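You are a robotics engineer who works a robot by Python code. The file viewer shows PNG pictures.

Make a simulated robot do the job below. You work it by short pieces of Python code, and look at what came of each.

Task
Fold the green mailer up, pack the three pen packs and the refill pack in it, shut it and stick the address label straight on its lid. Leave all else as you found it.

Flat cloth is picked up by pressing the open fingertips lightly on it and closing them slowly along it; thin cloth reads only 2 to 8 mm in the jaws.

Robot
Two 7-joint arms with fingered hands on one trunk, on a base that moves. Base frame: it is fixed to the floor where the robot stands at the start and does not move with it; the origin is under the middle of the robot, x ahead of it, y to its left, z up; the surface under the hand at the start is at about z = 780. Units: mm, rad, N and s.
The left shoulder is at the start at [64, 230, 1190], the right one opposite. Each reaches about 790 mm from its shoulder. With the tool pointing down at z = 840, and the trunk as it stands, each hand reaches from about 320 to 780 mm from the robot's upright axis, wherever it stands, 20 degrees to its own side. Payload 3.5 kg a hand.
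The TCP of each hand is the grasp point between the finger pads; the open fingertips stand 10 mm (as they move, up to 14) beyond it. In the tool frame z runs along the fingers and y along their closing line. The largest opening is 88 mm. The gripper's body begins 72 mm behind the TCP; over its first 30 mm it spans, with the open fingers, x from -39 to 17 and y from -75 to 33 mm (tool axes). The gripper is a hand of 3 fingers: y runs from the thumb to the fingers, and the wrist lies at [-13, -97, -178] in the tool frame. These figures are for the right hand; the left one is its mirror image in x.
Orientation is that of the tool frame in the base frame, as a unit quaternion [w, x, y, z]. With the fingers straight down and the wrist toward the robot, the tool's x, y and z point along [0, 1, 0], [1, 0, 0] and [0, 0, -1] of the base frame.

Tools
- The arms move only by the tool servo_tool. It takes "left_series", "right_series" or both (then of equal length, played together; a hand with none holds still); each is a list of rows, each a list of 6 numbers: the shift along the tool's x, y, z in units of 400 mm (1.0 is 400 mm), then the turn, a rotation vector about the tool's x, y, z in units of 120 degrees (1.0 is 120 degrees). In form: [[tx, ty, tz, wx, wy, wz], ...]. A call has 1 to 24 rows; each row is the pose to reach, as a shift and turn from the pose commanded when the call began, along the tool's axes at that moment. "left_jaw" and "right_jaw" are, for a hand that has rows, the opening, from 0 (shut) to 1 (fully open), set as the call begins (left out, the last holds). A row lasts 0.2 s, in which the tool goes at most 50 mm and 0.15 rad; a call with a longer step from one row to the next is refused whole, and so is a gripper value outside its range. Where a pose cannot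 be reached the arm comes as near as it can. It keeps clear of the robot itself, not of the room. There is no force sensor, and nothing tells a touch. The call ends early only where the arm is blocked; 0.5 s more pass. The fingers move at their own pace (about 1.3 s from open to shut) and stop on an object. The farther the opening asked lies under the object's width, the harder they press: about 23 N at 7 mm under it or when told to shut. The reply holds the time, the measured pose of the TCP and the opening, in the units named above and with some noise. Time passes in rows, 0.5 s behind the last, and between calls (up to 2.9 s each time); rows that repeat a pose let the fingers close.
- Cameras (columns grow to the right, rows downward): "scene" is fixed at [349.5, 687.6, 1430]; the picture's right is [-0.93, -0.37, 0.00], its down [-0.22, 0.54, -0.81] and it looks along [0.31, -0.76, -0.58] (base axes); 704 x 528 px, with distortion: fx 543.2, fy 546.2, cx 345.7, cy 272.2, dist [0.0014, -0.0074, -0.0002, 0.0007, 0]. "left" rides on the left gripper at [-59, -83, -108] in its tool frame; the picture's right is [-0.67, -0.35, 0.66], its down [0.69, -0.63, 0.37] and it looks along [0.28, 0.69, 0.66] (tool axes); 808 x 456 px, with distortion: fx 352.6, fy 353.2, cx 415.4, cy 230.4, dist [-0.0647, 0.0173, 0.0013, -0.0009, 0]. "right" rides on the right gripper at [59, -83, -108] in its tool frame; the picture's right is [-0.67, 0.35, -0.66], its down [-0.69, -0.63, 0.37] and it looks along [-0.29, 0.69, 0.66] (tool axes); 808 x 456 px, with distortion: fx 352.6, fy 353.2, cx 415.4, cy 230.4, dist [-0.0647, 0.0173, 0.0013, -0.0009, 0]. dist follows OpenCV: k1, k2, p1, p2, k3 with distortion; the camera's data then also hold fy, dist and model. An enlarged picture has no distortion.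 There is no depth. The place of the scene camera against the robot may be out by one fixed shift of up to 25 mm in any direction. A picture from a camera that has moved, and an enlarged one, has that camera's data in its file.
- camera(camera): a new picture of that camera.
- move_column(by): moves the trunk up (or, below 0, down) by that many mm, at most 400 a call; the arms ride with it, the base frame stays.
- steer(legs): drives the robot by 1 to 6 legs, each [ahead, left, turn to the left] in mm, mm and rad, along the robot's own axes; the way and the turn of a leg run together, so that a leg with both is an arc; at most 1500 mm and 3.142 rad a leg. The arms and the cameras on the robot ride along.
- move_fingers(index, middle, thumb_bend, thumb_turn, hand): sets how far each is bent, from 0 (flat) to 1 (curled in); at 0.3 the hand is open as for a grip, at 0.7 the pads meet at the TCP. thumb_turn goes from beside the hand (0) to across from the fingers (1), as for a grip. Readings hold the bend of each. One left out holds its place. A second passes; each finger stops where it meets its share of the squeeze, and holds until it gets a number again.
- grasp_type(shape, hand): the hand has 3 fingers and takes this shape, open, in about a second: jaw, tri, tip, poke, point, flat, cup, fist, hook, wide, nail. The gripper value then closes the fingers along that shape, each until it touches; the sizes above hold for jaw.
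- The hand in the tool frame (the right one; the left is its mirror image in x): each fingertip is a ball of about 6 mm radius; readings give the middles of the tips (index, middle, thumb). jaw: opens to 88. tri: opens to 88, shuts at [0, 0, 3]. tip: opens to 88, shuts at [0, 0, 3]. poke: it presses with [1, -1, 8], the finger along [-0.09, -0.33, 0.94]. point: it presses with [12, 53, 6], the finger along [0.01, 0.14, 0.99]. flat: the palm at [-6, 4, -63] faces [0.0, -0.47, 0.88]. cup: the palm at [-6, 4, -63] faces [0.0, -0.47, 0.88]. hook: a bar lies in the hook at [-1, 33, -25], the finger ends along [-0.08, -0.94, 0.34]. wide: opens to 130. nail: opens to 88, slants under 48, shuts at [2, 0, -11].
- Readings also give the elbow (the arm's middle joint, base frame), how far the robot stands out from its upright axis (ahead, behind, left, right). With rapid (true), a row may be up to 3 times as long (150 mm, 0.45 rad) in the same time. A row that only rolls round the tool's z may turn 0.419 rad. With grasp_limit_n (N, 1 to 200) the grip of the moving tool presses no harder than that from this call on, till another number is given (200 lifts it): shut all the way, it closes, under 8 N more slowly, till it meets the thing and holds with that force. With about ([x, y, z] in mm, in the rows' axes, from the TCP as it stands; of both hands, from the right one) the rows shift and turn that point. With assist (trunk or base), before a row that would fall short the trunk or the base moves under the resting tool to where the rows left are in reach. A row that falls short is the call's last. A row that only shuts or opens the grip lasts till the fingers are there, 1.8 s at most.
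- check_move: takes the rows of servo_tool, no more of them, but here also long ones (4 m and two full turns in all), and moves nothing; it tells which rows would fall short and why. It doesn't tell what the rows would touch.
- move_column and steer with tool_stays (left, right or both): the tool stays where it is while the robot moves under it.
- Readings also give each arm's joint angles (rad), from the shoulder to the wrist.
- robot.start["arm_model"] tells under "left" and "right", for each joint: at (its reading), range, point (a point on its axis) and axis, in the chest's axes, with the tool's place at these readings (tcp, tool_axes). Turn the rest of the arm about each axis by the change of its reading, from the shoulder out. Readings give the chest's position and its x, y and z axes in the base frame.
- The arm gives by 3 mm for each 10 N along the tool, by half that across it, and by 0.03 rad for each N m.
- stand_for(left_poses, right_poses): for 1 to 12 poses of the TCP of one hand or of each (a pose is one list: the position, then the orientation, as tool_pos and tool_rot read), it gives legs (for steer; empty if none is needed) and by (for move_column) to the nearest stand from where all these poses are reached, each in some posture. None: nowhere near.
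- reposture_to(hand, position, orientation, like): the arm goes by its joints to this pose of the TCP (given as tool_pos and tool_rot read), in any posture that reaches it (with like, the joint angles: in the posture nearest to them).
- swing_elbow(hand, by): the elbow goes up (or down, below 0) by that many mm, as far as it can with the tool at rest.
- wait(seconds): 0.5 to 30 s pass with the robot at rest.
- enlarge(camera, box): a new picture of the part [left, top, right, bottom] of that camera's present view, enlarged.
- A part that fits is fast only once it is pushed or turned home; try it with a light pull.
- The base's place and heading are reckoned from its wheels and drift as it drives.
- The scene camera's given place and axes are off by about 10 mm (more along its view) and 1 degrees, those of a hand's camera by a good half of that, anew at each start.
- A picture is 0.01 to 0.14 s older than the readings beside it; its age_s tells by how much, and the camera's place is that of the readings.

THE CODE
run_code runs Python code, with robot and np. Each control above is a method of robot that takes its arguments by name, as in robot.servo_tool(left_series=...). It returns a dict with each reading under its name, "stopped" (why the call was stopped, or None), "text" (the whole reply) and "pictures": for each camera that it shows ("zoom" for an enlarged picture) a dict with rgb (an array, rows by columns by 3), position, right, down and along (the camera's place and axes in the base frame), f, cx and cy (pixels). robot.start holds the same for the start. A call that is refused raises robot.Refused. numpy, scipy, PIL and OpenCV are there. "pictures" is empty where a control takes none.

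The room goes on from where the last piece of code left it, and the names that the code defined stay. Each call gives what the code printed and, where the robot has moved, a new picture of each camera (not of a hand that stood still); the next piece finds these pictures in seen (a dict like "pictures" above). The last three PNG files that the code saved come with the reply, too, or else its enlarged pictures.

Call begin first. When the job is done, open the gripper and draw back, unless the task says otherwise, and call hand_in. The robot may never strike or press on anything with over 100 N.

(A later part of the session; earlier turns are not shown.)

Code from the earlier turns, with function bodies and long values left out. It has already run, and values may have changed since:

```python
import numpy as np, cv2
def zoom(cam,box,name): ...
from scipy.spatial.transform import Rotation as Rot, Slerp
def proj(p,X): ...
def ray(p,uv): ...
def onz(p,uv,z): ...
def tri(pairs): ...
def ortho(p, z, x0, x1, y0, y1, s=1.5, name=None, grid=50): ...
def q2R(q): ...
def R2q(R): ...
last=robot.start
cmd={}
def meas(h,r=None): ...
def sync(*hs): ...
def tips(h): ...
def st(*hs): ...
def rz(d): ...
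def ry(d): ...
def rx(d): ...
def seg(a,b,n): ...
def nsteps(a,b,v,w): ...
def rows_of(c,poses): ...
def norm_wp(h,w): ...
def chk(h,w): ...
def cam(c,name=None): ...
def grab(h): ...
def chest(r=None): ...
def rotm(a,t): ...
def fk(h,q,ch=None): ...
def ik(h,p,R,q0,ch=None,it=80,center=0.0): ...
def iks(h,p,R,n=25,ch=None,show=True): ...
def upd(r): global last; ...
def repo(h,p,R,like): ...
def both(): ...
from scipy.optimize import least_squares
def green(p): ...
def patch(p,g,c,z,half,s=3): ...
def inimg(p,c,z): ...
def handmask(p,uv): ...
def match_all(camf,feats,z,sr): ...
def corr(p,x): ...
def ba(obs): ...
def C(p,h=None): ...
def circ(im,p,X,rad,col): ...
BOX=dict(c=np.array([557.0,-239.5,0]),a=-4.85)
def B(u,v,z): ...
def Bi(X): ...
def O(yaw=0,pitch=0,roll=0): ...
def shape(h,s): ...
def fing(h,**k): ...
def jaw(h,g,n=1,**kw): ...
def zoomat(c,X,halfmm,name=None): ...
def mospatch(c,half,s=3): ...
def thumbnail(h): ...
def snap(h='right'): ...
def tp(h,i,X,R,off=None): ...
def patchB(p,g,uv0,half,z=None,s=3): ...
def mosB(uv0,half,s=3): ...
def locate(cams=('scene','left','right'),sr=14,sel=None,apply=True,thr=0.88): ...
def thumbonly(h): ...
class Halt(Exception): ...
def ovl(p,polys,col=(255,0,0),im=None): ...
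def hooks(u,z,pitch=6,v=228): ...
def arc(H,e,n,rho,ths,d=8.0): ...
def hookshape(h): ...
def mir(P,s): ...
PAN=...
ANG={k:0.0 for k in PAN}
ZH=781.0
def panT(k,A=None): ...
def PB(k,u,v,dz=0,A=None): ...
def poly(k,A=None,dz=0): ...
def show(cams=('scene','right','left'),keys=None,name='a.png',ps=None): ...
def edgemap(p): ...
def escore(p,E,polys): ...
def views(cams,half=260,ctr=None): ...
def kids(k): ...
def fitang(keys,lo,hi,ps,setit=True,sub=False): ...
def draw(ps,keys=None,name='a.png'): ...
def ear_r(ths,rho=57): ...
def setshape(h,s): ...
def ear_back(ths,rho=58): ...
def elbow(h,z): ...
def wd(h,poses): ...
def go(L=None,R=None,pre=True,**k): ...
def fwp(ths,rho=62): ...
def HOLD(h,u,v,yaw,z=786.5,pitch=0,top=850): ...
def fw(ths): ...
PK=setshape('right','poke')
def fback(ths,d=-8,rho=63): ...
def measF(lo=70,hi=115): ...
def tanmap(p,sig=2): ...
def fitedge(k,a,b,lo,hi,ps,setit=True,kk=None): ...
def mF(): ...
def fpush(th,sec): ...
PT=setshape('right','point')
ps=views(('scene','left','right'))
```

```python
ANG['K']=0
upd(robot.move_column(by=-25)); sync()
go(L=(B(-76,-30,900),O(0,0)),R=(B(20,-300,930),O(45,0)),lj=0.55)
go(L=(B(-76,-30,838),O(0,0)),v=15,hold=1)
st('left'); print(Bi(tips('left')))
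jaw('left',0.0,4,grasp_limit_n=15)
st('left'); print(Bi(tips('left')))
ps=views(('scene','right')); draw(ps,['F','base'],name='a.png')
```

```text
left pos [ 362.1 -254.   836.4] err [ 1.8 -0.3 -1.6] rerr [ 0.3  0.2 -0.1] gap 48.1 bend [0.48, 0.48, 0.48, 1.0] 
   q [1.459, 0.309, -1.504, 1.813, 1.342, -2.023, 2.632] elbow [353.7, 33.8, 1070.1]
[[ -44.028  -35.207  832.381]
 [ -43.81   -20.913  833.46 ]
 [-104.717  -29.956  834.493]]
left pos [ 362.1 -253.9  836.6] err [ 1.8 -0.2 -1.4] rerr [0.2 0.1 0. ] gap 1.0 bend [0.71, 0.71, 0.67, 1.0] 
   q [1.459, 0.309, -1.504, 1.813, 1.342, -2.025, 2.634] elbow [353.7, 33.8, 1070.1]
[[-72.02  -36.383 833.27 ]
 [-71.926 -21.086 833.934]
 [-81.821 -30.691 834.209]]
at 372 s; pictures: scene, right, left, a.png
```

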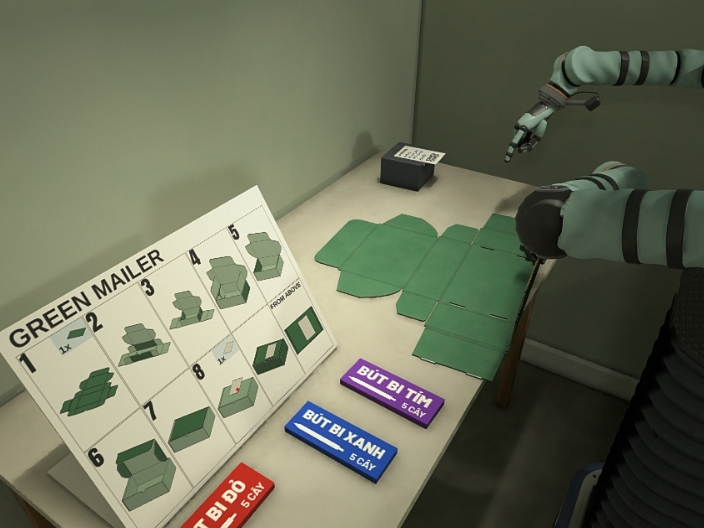

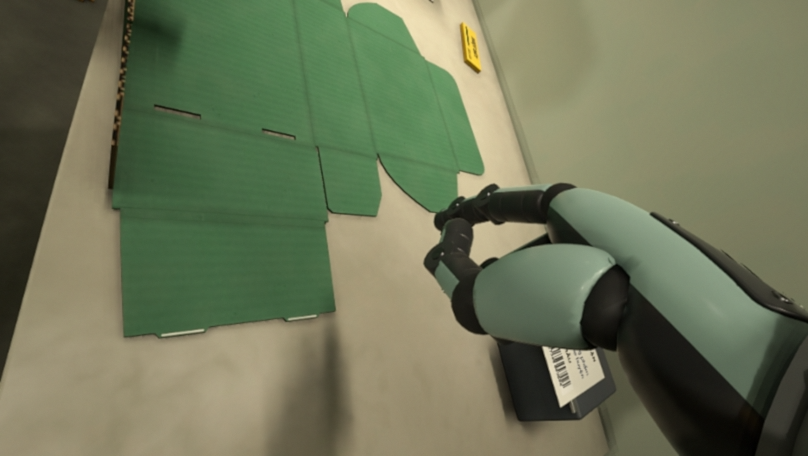

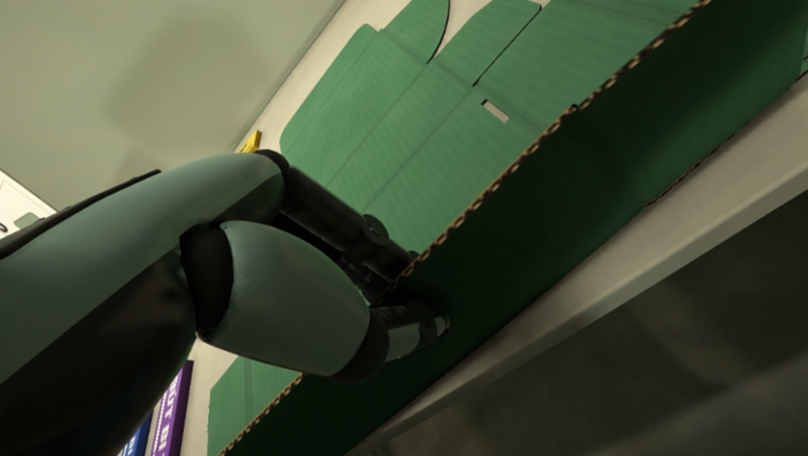

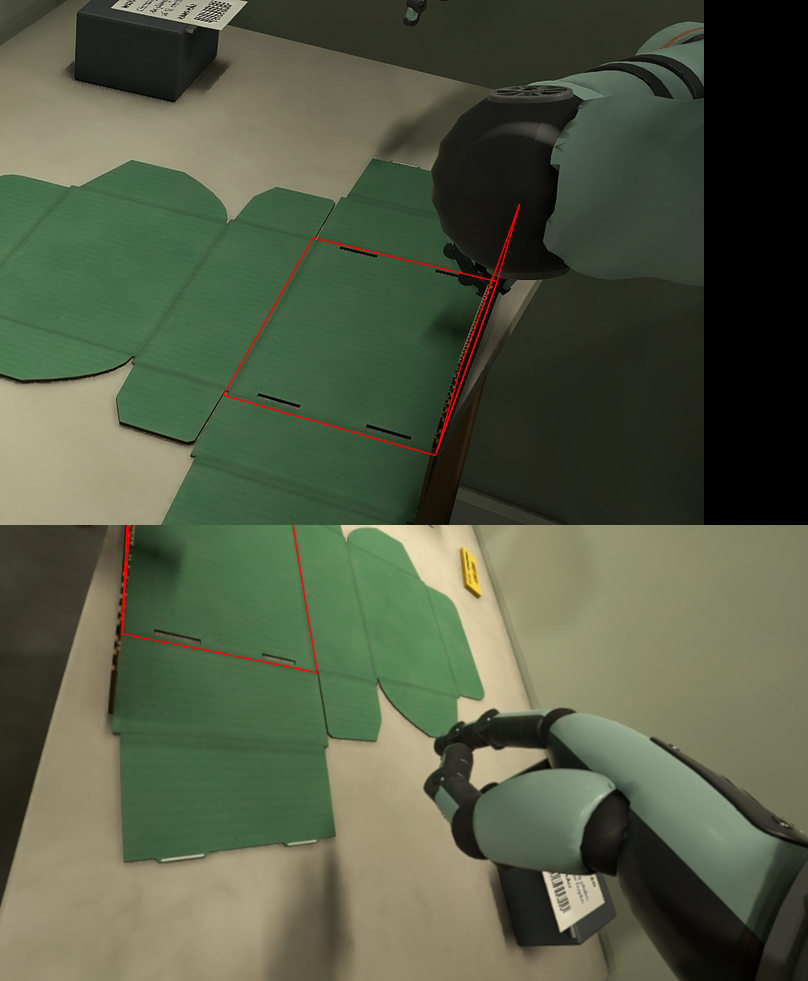

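```python
BOX.update(c=np.array([351,-215,0.]),a=-10.4)
print(wd('left',[(B(-76,-30,838),O(0,0)),(B(-88,-30,815),O(0,-16))]))
go(L=(B(-76,-30,838.5),O(0,0)),v=8,w=0.02)
st('left')
locate(('scene','right'),sr=20,sel=lambda f:f[0]>-80)
ps=views(('scene','right')); draw(ps,name='a.png')
```

```text
[345, 351]
left pos [ 273.5 -230.2  837.8] err [ 2.7  0.6 -0.7] rerr [ 0.1 -0.2 -0.2] gap 0.0 bend [0.7, 0.71, 0.67, 1.0] 
   q [1.482, 0.274, -1.614, 2.094, 1.433, -2.213, 2.93] elbow [350.4, 22.7, 1074.9]
box [ 350.  -215.7  -11.5] n 24 med 1.4 [('s0', 4.0), ('s14', 3.4)]
at 375 s; pictures: scene, left, a.png
```

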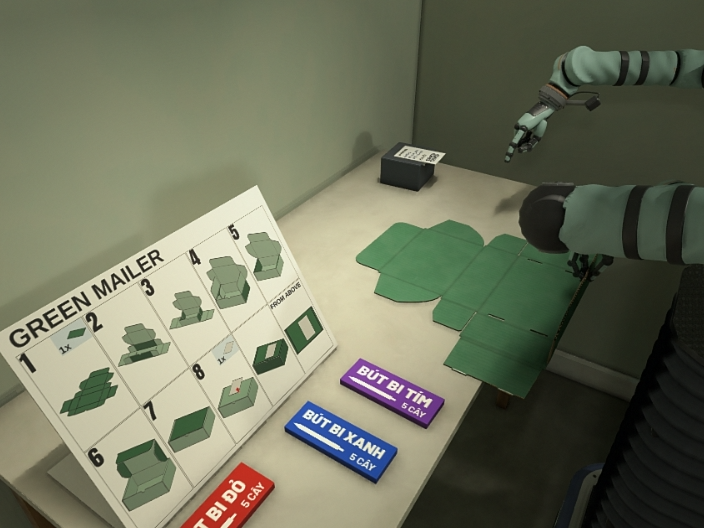

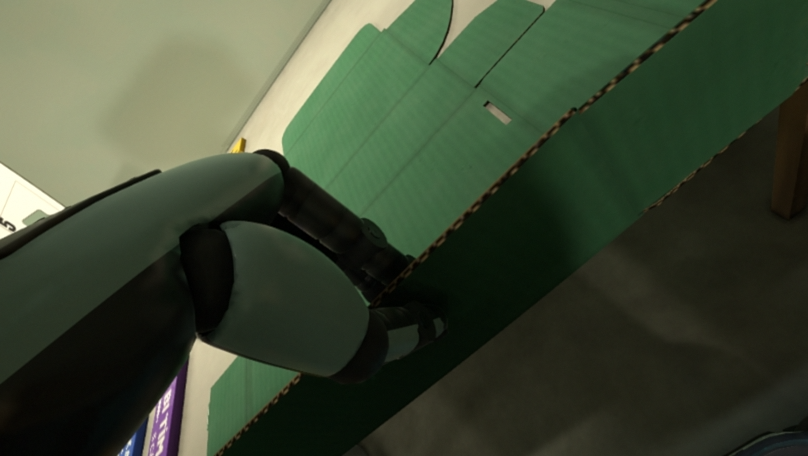

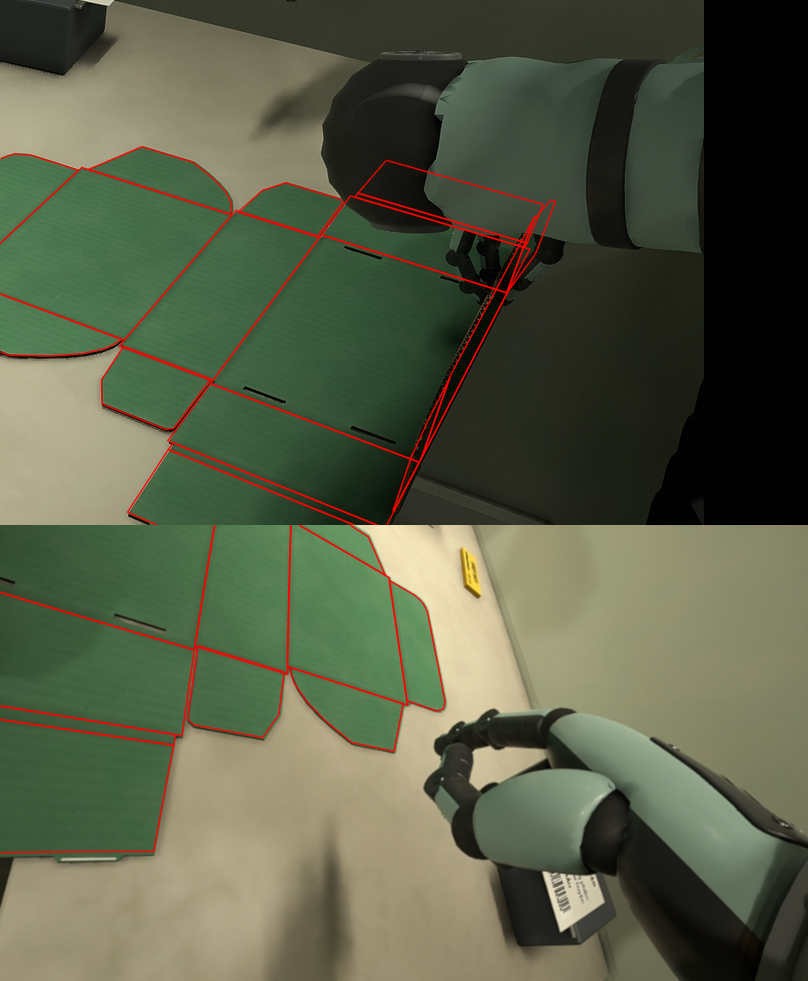

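```python
OK1=O(62,-22)
print(wd('right',[tp('right',0,B(180,-205,795),OK1,PT),tp('right',0,B(205,-138,790),OK1,PT)]))
go(R=[tp('right',0,B(180,-205,850),OK1,PT),tp('right',0,B(180,-205,797),OK1,PT)])
pinch0=cmd['left']
def tilt(a,follow=0.5):
    piv=np.array([355.5,-214,779.5]); ax=rz(-10.4).apply([0,1,0]); Rr=Rot.from_rotvec(-np.radians(a)*ax)
    return (piv+Rr.apply(pinch0[0]-piv), Rot.from_rotvec(-np.radians(a)*follow*ax)*pinch0[1])
for f in (1,0.5,0): print(f,chk('left',tilt(16,f)).split('\n')[0][:200])
st()
```

```text
[524, 530]
1 every row is in reach
0.5 every row is in reach
0 every row is in reach
left pos [ 273.8 -230.1  837.8] err [ 3.   0.7 -0.7] rerr [ 0.1 -0.2 -0.2] gap 0.0 bend [0.7, 0.71, 0.68, 1.0] 
   q [1.482, 0.274, -1.613, 2.093, 1.435, -2.211, 2.929] elbow [350.4, 22.7, 1074.9]
right pos [ 463.7 -493.1  778.3] err [1.1 3.8 0.5] rerr [ 0.2  0.4 -0. ] gap 80.7 bend [0.29, 1.0, 0.98, 0.87] 
   q [0.639, 0.888, -0.538, 1.166, 2.335, -1.037, -1.089] elbow [96.6, -594.4, 981.4]
at 377 s; pictures: scene, right
```

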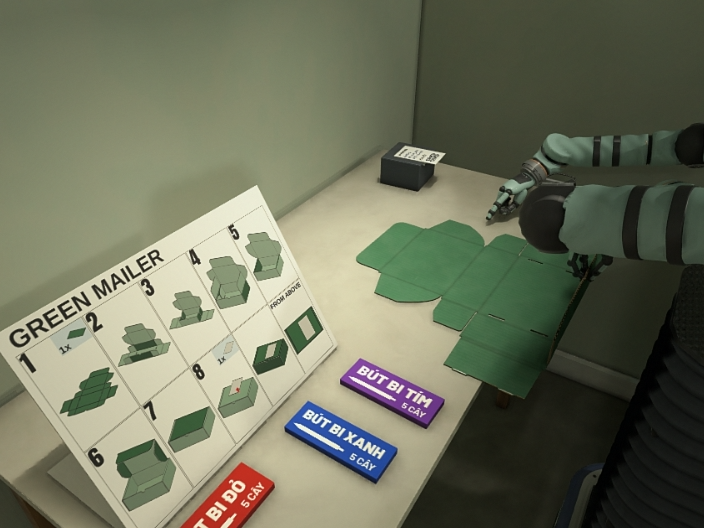

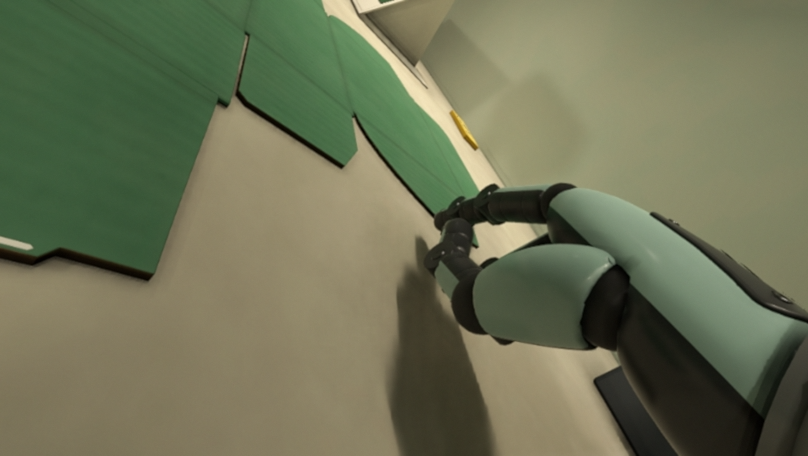

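```python
go(L=[tilt(a,0.8) for a in np.arange(2,17.1,2.5)],hold=1); st('left')
z=zoomat('scene',B(190,-140,810),130,'a.png')
```

```text
left pos [ 259.9 -228.   810.6] err [ 2.6  0.3 -1.9] rerr [0.2 0.1 0. ] gap 0.0 bend [0.7, 0.71, 0.68, 1.0] 
   q [1.049, 0.182, -1.574, 2.073, 1.203, -2.761, 3.03] elbow [291.0, 45.0, 954.0]
at 379 s; pictures: scene, left, a.png
```

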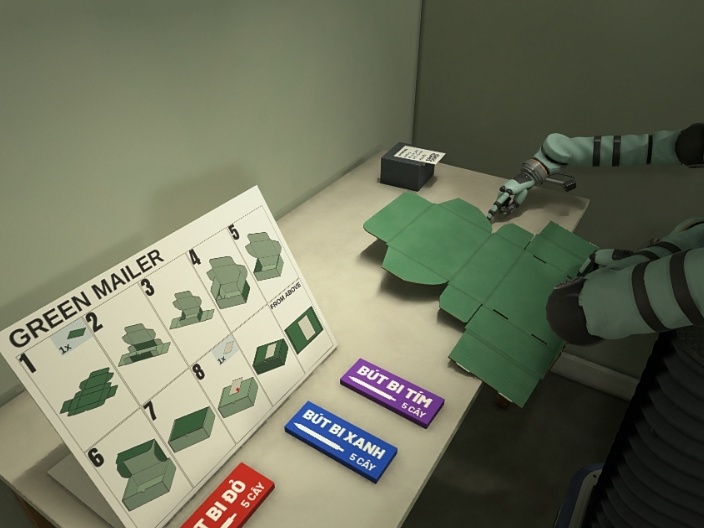

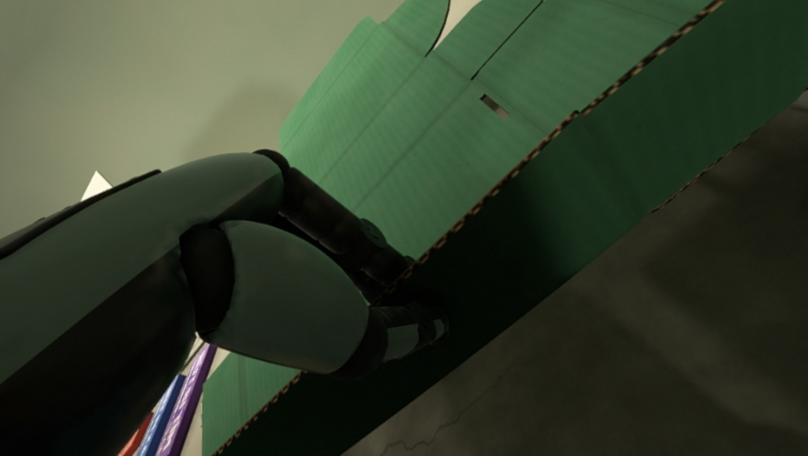

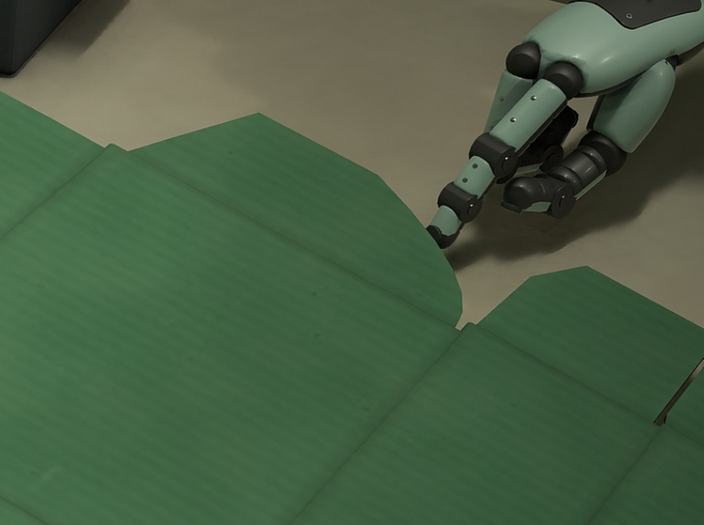

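```python
go(R=[tp('right',0,B(190,-185,793),OK1,PT),tp('right',0,B(212,-142,793),OK1,PT)],v=15)
go(L=[tilt(a,0.8) for a in np.arange(15,-0.1,-2.5)],hold=1); st()
z=zoomat('scene',B(190,-140,810),130,'a.png')
```

```text
left pos [ 274.1 -231.1  837.7] err [ 3.3 -0.3 -0.8] rerr [0.3 0.2 0.1] gap 0.0 bend [0.7, 0.72, 0.68, 1.0] 
   q [1.084, 0.232, -1.342, 2.089, 1.4, -2.621, 2.813] elbow [306.9, 53.1, 968.5]
right pos [ 505.9 -439.6  773.7] err [-0.7  1.9 -0.1] rerr [ 0.2  0.4 -0.2] gap 80.7 bend [0.29, 1.0, 0.98, 0.87] 
   q [0.766, 0.771, -0.635, 1.084, 2.251, -0.949, -1.056] elbow [136.4, -567.6, 976.7]
at 382 s; pictures: scene, right, left, a.png
```

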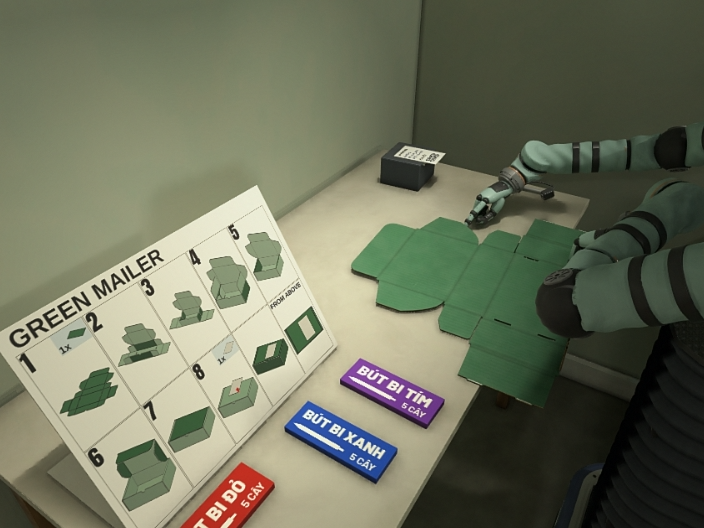

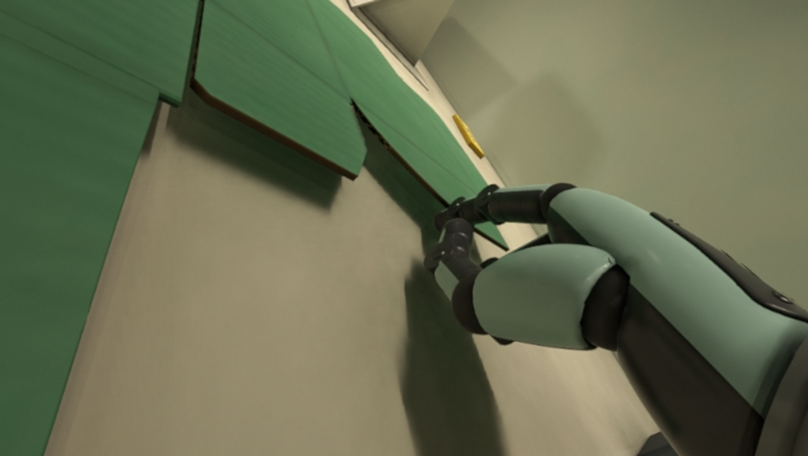

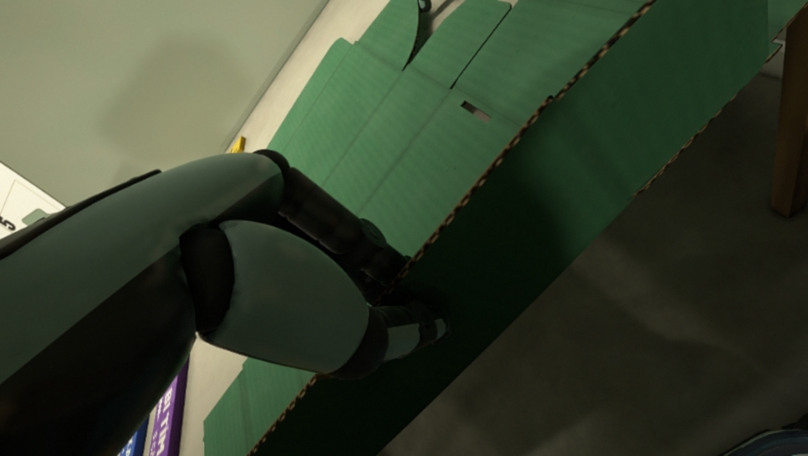

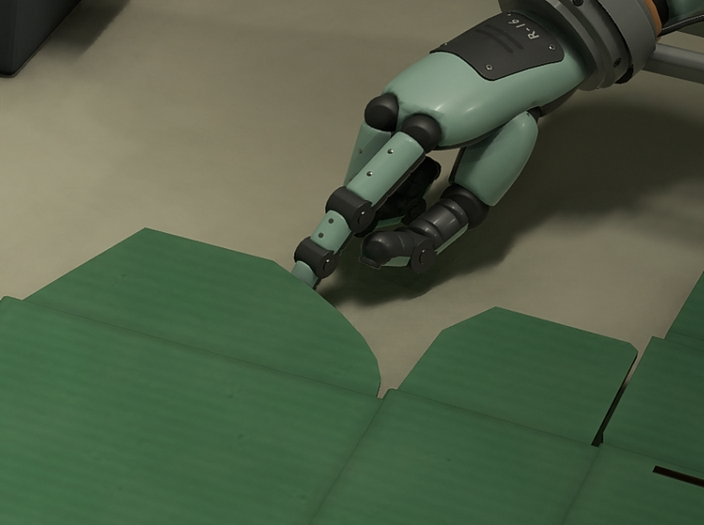

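```python
jaw('left',0.5,3)
p0,R0=cmd['left']
go(L=(p0+[0,0,50],None),v=15)
BOX.update(c=np.array([351,-207,0.]),a=-5.5)
locate(('scene',),sr=16,sel=lambda f:-80<f[0]<80,thr=0.8)
go(L=(B(40,-15,880),O(-70)),lj=1.0)
elbow('left',1080); sync('left')
go(L=(B(40,-15,812),O(-70)),v=20)
go(L=(B(40,-15,787),None),v=4,hold=1)
locate(('scene','left'),sr=12,sel=lambda f:-80<f[0]<75)
ps=views(('scene','right','left')); fitang('K',0,30,ps[:1],sub=True); draw(ps,name='a.png'); st(); print(Bi(tips('right')[0]))
```

```text
box [ 346.4 -209.1   -5.3] n 5 med 1.0 [('s10', 3.0)]
box [ 346.2 -209.4   -5.3] n 5 med 1.1 []
K 1.0 per view [1.] [162.]
left pos [ 383.7 -227.1  791.1] err [-1.1  0.6  4.1] rerr [-0.9 -0.6 -0.1] gap 81.3 bend [0.32, 0.3, 0.34, 0.97] 
   q [1.145, 0.618, -1.309, 1.772, 1.145, -0.932, 0.583] elbow [341.4, 150.2, 1020.3]
right pos [ 505.9 -440.   774.7] err [-0.7  1.5  0.9] rerr [0.1 0.1 0. ] gap 80.7 bend [0.29, 1.0, 0.98, 0.87] 
   q [0.766, 0.773, -0.634, 1.084, 2.253, -0.951, -1.056] elbow [134.9, -566.5, 976.2]
[ 198.998 -168.026  794.37 ]
at 393 s; pictures: scene, left, a.png
```

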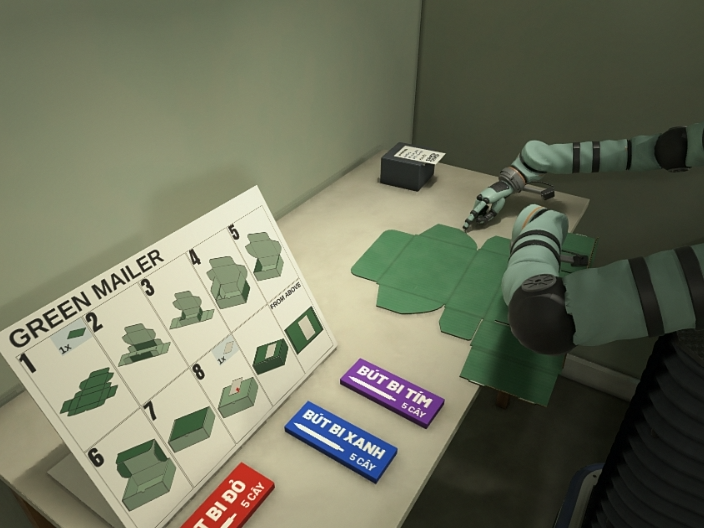

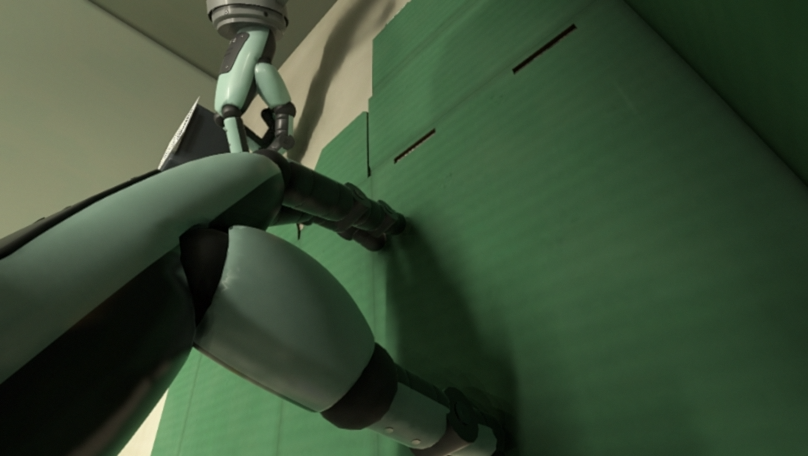

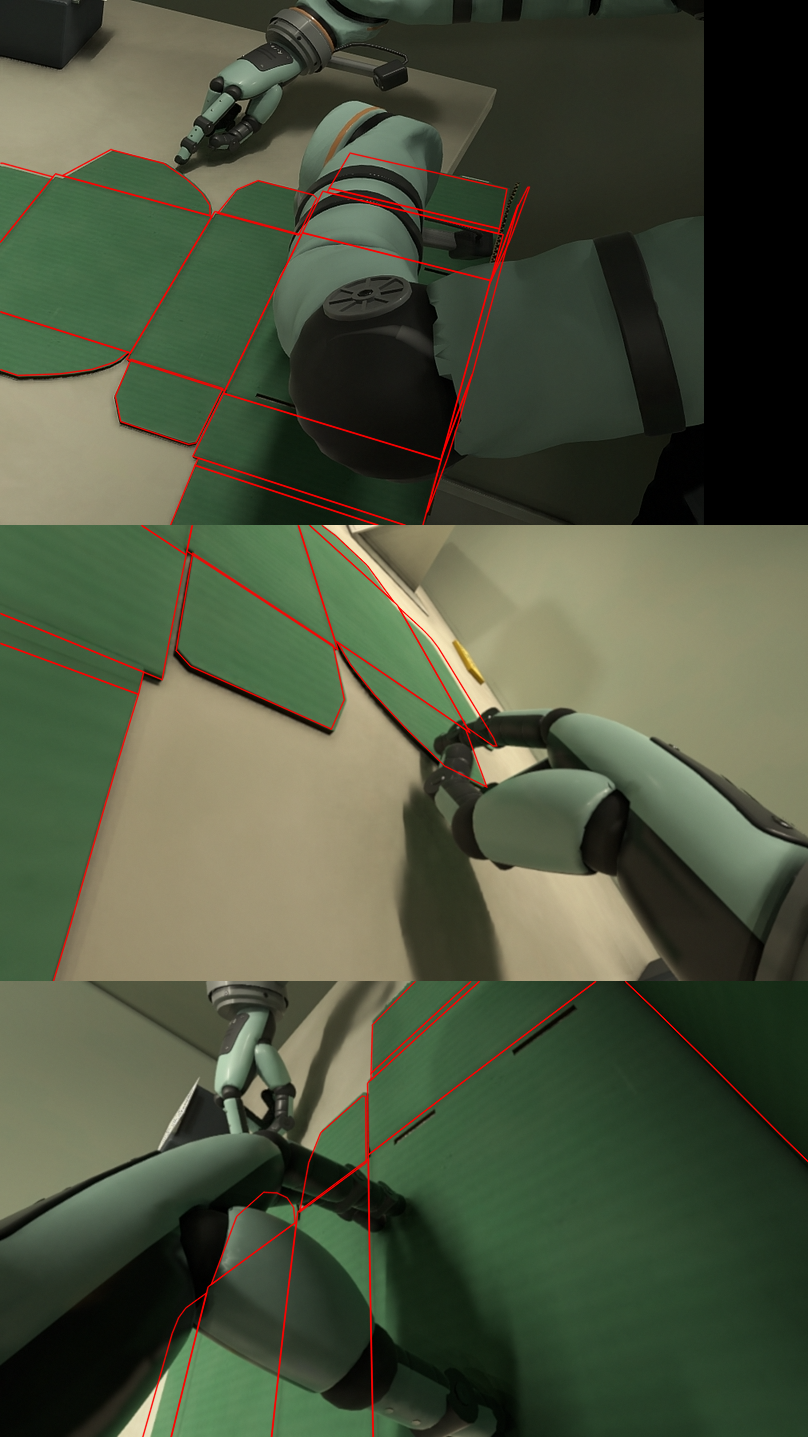

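```python
ANG['K']=0
go(R=tp('right',0,B(185,-215,850),O(55,-15),PT),L=(B(40,-15,815),None),v=20)
TN=hookshape('right'); print(last['right_fingertips'])
locate(('scene','left','right'),sel=lambda f:-80<f[0]<300)
OH=O(55,-15)
print(wd('right',[tp('right',2,B(202,-143,800),OH,TN)]))
go(R=[tp('right',2,B(178,-178,840),OH,TN),tp('right',2,B(178,-178,803),OH,TN)],L=(B(-40,-5,815),O(-95)))
go(L=(B(-40,-5,793),None),v=10)
go(L=(B(-41,-5,779),None),v=3,hold=1)
st()
z=zoomat('scene',B(190,-140,810),130,'a.png')
```

```text
[[3.6, -8.6, -44.4], [-7.3, -2.5, -39.1], [0.3, -28.1, -11.4]]
box [ 346.5 -208.7   -5.5] n 22 med 1.3 [('s0', 3.6), ('s16', 2.7), ('r16', 5.2), ('r24', 4.4), ('r25', 4.0)]
[537]
left pos [ 305.8 -210.2  779.9] err [ 0.6 -0.4  0.9] rerr [-0.7  0.3  0.1] gap 82.0 bend [0.31, 0.29, 0.34, 0.97] 
   q [1.143, 0.661, -1.4, 1.901, 1.372, -0.862, 0.115] elbow [334.9, 167.3, 1021.9]
right pos [ 529. -377.  800.] err [2.5 3.2 0.7] rerr [0.2 0.1 0.3] gap 29.6 bend [1.0, 0.93, 0.38, 1.0] 
   q [0.93, 0.764, -0.829, 1.203, 1.979, -0.836, -0.674] elbow [171.9, -559.7, 1002.2]
at 406 s; pictures: scene, right, left, a.png
```

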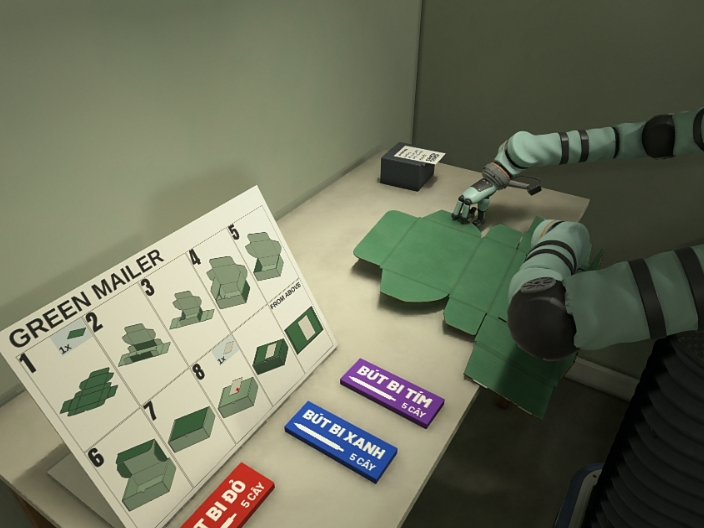

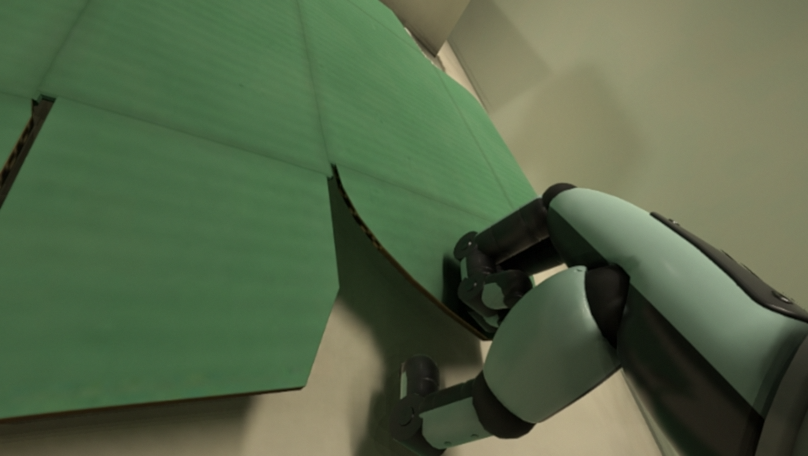

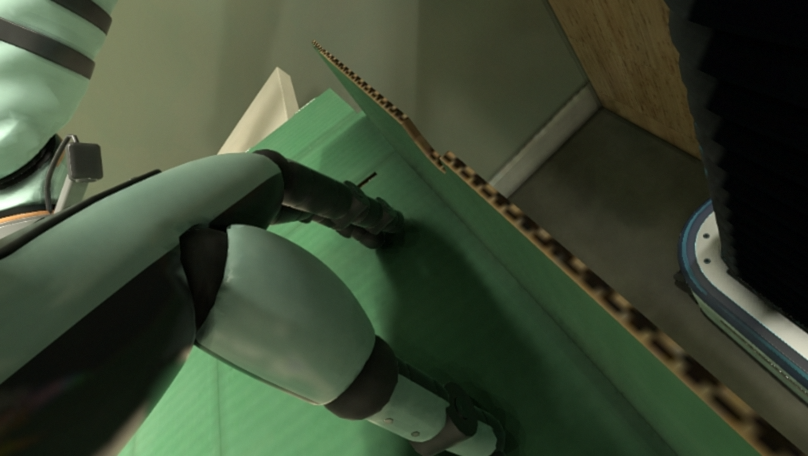

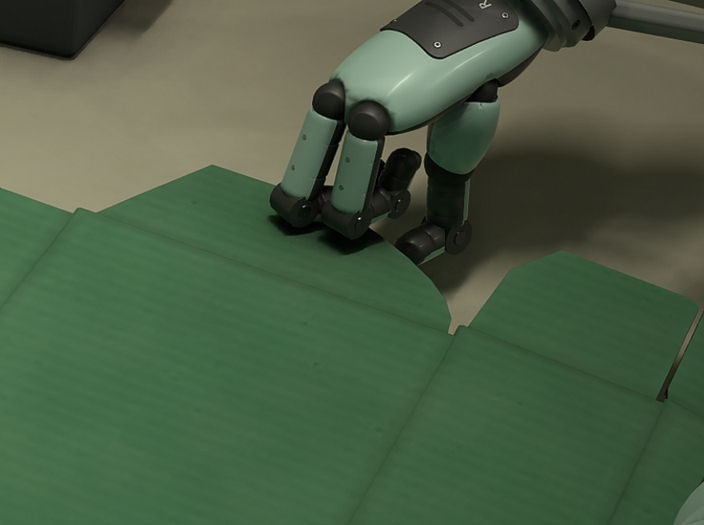

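```python
def Rv(a): return Rot.from_rotvec(-np.radians(a)*rz(BOX['a']).apply([0,1,0]))
go(R=[tp('right',2,B(180,-176,807),Rv(10)*OH,TN),tp('right',2,B(200,-141,807),Rv(12)*OH,TN)],v=10)
z=zoomat('right',tips('right')[2],70,'a.png')
go(L=(B(-40,-5,822),None),v=5)
go(L=(B(40,-20,822),O(-75)),v=20)
go(L=(B(40,-20,787),None),v=4,hold=1)
locate(('scene','left'),sr=12,sel=lambda f:-80<f[0]<75)
ps=views(('scene','right','left')); fitang('K',0,30,ps[:1],sub=True); draw(ps,name='b.png'); st(); print(Bi(tips('right')[2]))
```

```text
box [ 336.8 -207.5   -2.3] n 2 med 0.1 []
K 11.0 per view [11.] [61.]
left pos [ 383.5 -231.6  791.6] err [-0.9  0.8  4.6] rerr [-0.9 -0.2  0.1] gap 81.8 bend [0.31, 0.29, 0.34, 0.97] 
   q [1.175, 0.611, -1.332, 1.728, 1.248, -0.876, 0.422] elbow [345.1, 149.1, 1028.2]
right pos [ 553.1 -342.5  804.9] err [ 0.8  3.  -2.1] rerr [ 0.2  0.3 -0. ] gap 30.2 bend [1.0, 0.93, 0.38, 1.0] 
   q [0.901, 0.696, -0.819, 1.246, 1.808, -0.609, -0.785] elbow [171.5, -539.6, 983.9]
[ 201.375 -150.507  804.802]
at 415 s; pictures: scene, right, left, a.png, b.png
```

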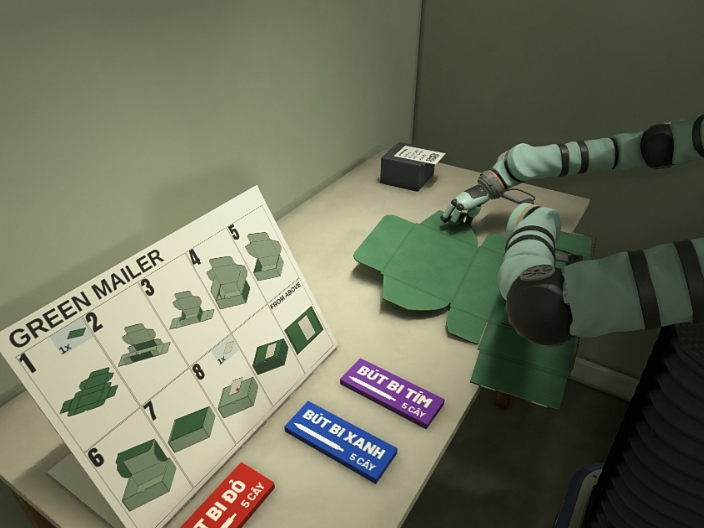

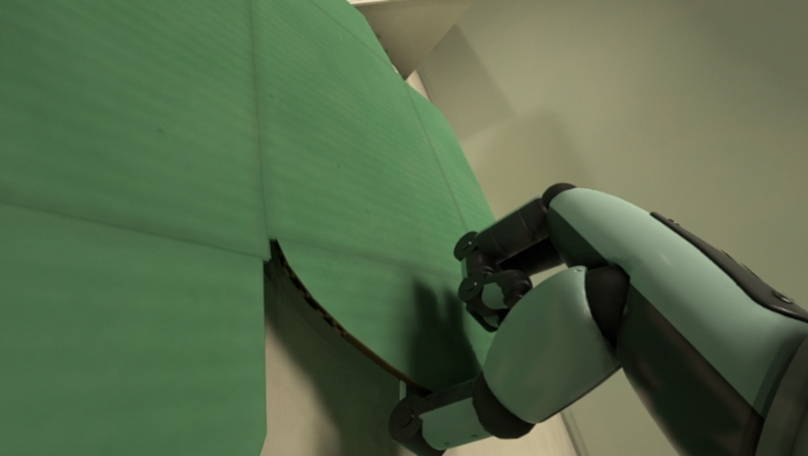

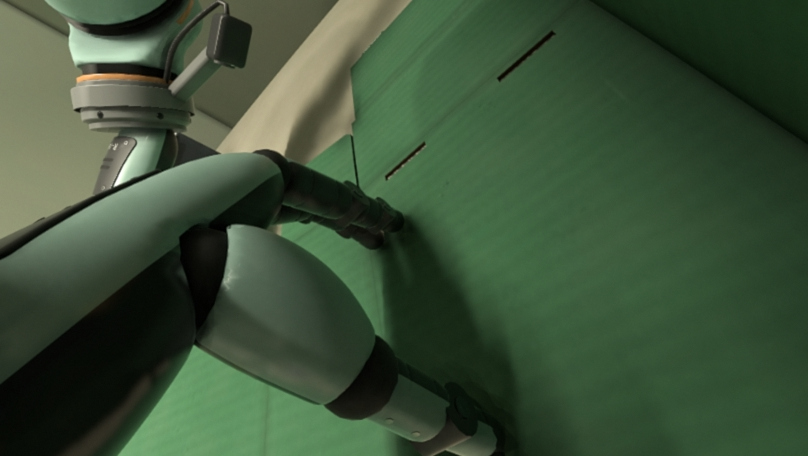

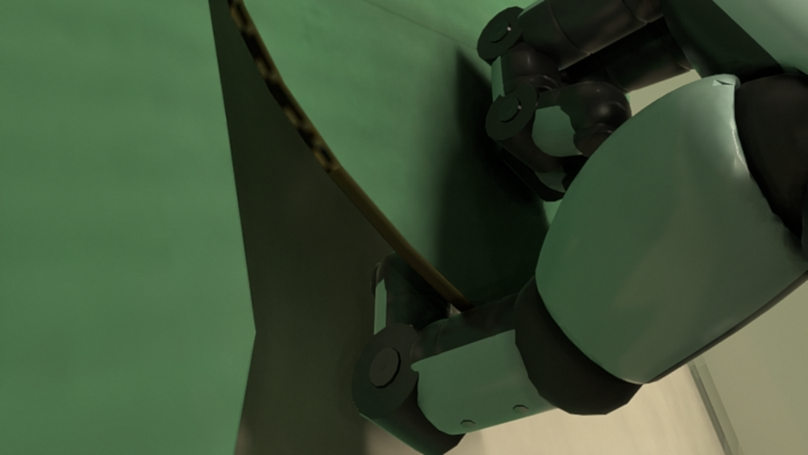

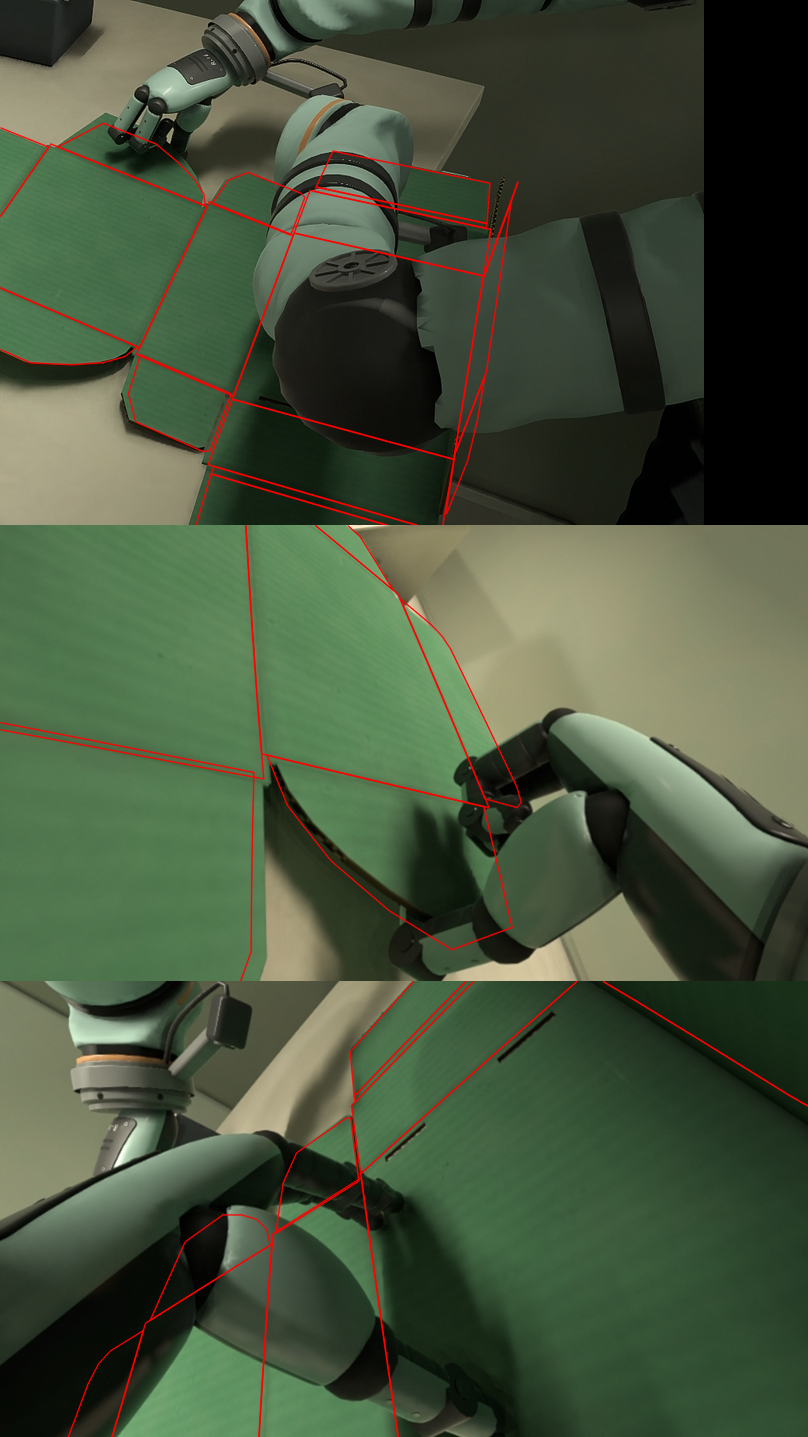

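```python
def green2(p):
    im=cv2.GaussianBlur(p['rgb'].astype(np.float32),(0,0),0.8); g=(im[...,1]-im[...,0])/(im[...,1]+im[...,0]+8)
    return np.clip((g-0.09)/0.10,0,1).astype(np.float32)
def mksamples():
    S=[]
    for k,(par,h,e,P) in PAN.items():
        P=np.array(P,float); c=P.mean(0)
        for i in range(len(P)):
            a,b=P[i],P[(i+1)%len(P)]; L=np.linalg.norm(b-a); t=(b-a)/L; n=np.array([t[1],-t[0]]); n*=np.sign(n@(a-c))
            for s in np.arange(3,L-2,5.):
                x=a+t*s; o=x+n*1.0
                if any(cv2.pointPolygonTest(np.array(PAN[j][3],np.float32),tuple(map(float,o)),False)>=0 for j in PAN if j!=k): continue
                S.append((k,x,n,t,6))
    for su in (-39,39):
        for sv in (-109.4,109.4):
            for du in np.arange(-12,13,3.):
                for sg in (-1,1): S.append(('base',np.array([su+du,sv+sg*2.5]),np.array([0,-sg]),np.array([1,0]),1.5))
            for sg in (-1,1):
                for dv in (-1,-.3,.3,1): S.append(('base',np.array([su+sg*15.5,sv+dv]),np.array([-sg,0]),np.array([0,1]),6))
    return S
SMP=mksamples(); SK=np.array([s[0] for s in SMP]); SX=np.array([[*s[1],ZH] for s in SMP]); SN=np.array([[*s[2],0] for s in SMP]); ST=np.array([[*s[3],0] for s in SMP]); SW=np.array([s[4] for s in SMP])
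def place(c,a,A):
    Rb=rz(a).as_matrix(); X=np.zeros_like(SX);N=np.zeros_like(SX);T=np.zeros_like(SX);U=np.zeros_like(SX); TT={}
    for k in PAN:
        R,t=panT(k,A); R=Rb@R; t=Rb@t+c; m=SK==k; X[m]=SX[m]@R.T+t; N[m]=SN[m]@R.T; T[m]=ST[m]@R.T; U[m]=R[:,2]; TT[k]=(R,t)
    return X,N,T,U,TT
def track(ps,free=('x','y','a'),only=None,rng=(12,8,5,3,2),apply=True):
    Gs=[green2(p) for p in ps]
    def unpack(x):
        c=BOX['c'].copy();a=BOX['a'];A=dict(ANG)
        for f,v in zip(free,x):
            if f=='x':c[0]=v
            elif f=='y':c[1]=v
            elif f=='a':a=v
            else:A[f]=v
        return c,a,A
    x=np.array([BOX['c'][0] if f=='x' else BOX['c'][1] if f=='y' else BOX['a'] if f=='a' else ANG[f] for f in free],float); x0=x.copy()
    for R_ in rng:
        X,N,T,U,TT=place(*unpack(x)); M=[]
        for p,g in zip(ps,Gs):
            d=X-p['position']; dist=np.linalg.norm(d,axis=1); side=-np.sign((d*U).sum(1)); Xs=X+U*side[:,None]*1.3
            vis=((d@p['along'])/dist>0.55)&(np.abs((d*U).sum(1))/dist>0.12)
            if only: vis&=np.isin(SK,only)
            for k,(R,t) in TT.items():
                o=R.T@(p['position']-t); dd=d@R; s=(ZH-o[2])/np.where(np.abs(dd[:,2])<1e-6,1e-6,dd[:,2]); h=o+dd*s[:,None]
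                cand=np.where(vis&(SK!=k)&(s>0)&(s<1-4/dist))[0]; PP=np.array(PAN[k][3],np.float32)
                for i in cand:
                    if cv2.pointPolygonTest(PP,(float(h[i,0]),float(h[i,1])),False)>=0: vis[i]=False
            uv=proj(p,Xs); tt=proj(p,Xs+T)-uv; tt/=np.linalg.norm(tt,axis=1,keepdims=True)+1e-9; nn=np.c_[tt[:,1],-tt[:,0]]; nn*=np.sign((nn*(proj(p,Xs+N)-uv)).sum(1))[:,None]
            sc=p['f']/np.abs(d@p['along']); H,W=g.shape; vis&=(uv[:,0]>4)&(uv[:,0]<W-5)&(uv[:,1]>4)&(uv[:,1]<H-5)
            idx=np.where(vis)[0]; keep=[];pts=[]
            for i in idx:
                r=max(3,R_*sc[i]); ss=np.arange(-r-3,r+3,0.5); q=(uv[i]+ss[:,None]*nn[i]).astype(np.float32)
                pr=cv2.remap(g,q[None,:,0],q[None,:,1],cv2.INTER_LINEAR,borderMode=cv2.BORDER_REPLICATE)[0]
                cr=np.where((pr[:-1]>0.5)&(pr[1:]<=0.5))[0]; cr=[j for j in cr if pr[max(0,j-6):j+1].max()>0.85 and pr[j:j+7].min()<0.15]
                if cr:
                    j=min(cr,key=lambda j:abs(ss[j])); keep.append(i); pts.append(uv[i]+nn[i]*(ss[j]+0.25))
            if keep: keep=np.array(keep); M.append((p,keep,np.array(pts),nn[keep],side[keep],sc[keep]))
        if not M: print('no edges'); return
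        def res(x):
            X,N,T,U,_=place(*unpack(x))
            return np.concatenate([((proj(p,X[k]+U[k]*sd[:,None]*1.3)-pt)*n).sum(1)/s for p,k,pt,n,sd,s in M]+[(x-x0)/30])
        s=least_squares(res,x,loss='cauchy',f_scale=max(1,R_/4),diff_step=None,x_scale=1.0); x=s.x
    sd=np.sqrt(np.diag(np.linalg.inv(s.jac.T@s.jac)))*3
    print('track',{f:(round(float(v),1),round(float(e),1)) for f,v,e in zip(free,x,sd)},'n',[len(m[1]) for m in M],'med',round(float(np.median(np.abs(s.fun))),2))
    if apply:
        c,a,A=unpack(x); BOX.update(c=c,a=a); ANG.update(A)
ANG['F']=100
ps=views(('scene','right','left')); track(ps,('x','y','a','K','lid','Wr','F')); draw(ps,name='a.png'); print(Bi(tips('right')[2]))
```

```text
track {'x': (339.1, 0.4), 'y': (-206.9, 0.7), 'a': (-2.8, 0.2), 'K': (9.6, 0.9), 'lid': (0.6, 1.4), 'Wr': (10.9, 1.9), 'F': (100.0, 90.0)} n [183, 13, 87] med 0.53
[ 200.349 -149.495  804.802]
at 415 s; pictures: a.png
```

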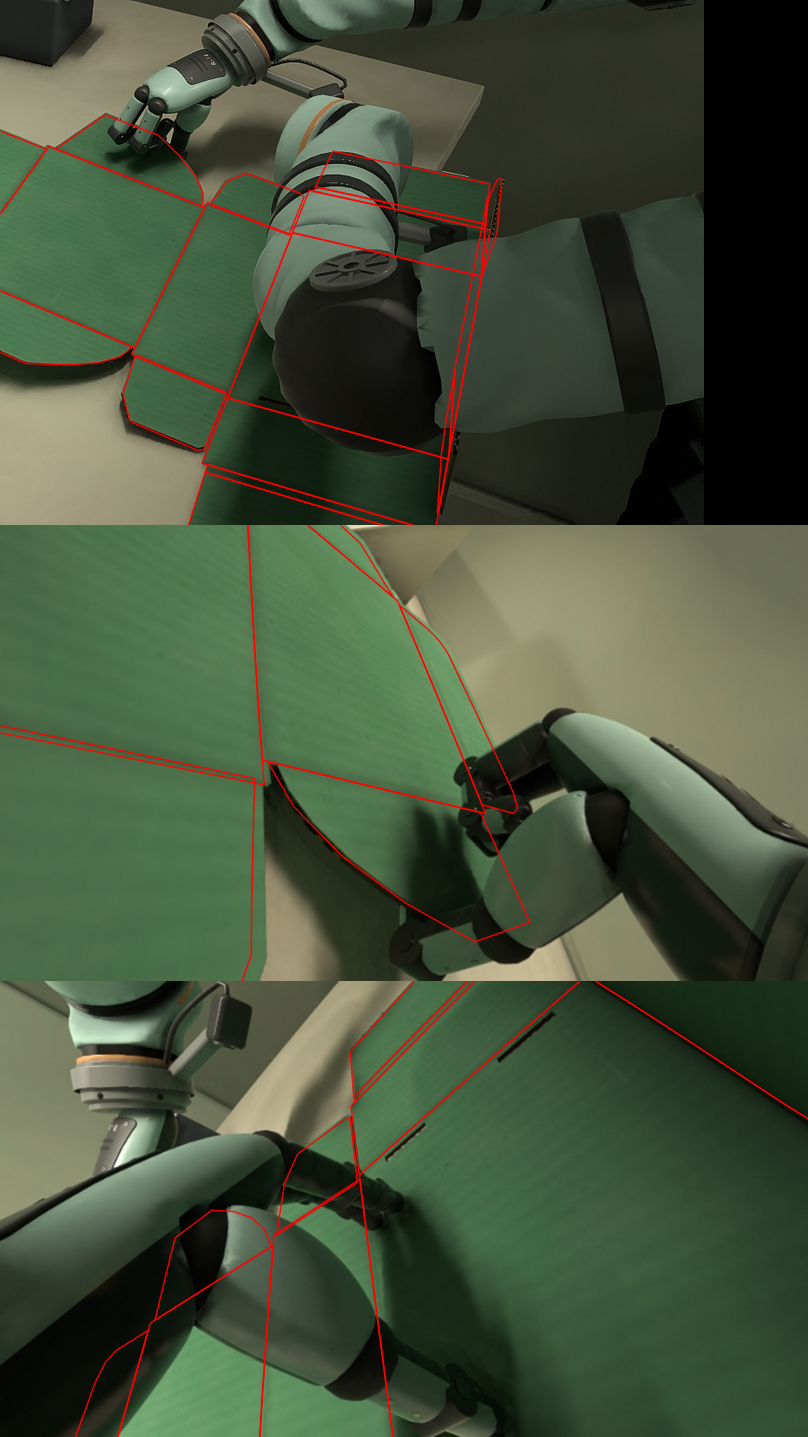

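```python
p0,_=cmd['left']; go(L=([p0[0],p0[1],785],None),v=2)
OH=O(52,-15)
def kpose(K,uv=(181,-132),f=1.0):
    A={**ANG,'K':K,'lid':np.interp(K,[10,35,75],[0,5,7]),'Wr':np.interp(K,[10,35,75],[9,16,19])}
    return tp('right',2,B(*PB('Wr',uv[0],uv[1],-8,A)),Rv(f*(K+A['lid']))*OH,TN)
print(chk('right',[kpose(K) for K in range(10,76,8)]).split('\n')[0])
go(R=[kpose(10,(196,-143)),kpose(10)],v=6)
go(R=[kpose(K) for K in range(15,46,5)],hold=1)
ANG.update(K=45,lid=5,Wr=16)
ps=views(('scene','right','left')); track(ps,('x','y','a','K','lid','Wr')); draw(ps,name='a.png'); st(); print(Bi(tips('right')[2]))
```

```text
every row is in reach
track {'x': (338.8, 0.4), 'y': (-207.5, 0.7), 'a': (-2.4, 0.1), 'K': (43.9, 0.7), 'lid': (2.6, 1.0), 'Wr': (16.5, 1.3)} n [216, 26, 88] med 0.5
left pos [ 383.7 -231.8  791.8] err [-0.7  0.6  6.8] rerr [-1.2 -0.2  0.2] gap 76.9 bend [0.31, 0.3, 0.38, 0.97] 
   q [1.171, 0.613, -1.33, 1.73, 1.239, -0.873, 0.424] elbow [337.2, 147.9, 1027.9]
right pos [ 497.1 -322.7  869.1] err [ 1.1  1.7 -1.1] rerr [0.1 0.1 0.2] gap 30.6 bend [1.0, 0.93, 0.38, 1.0] 
   q [0.658, 0.874, -0.894, 1.723, 1.237, 0.188, -1.031] elbow [97.0, -587.3, 974.5]
[ 147.878 -132.818  855.292]
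at 420 s; pictures: scene, right, left, a.png
```

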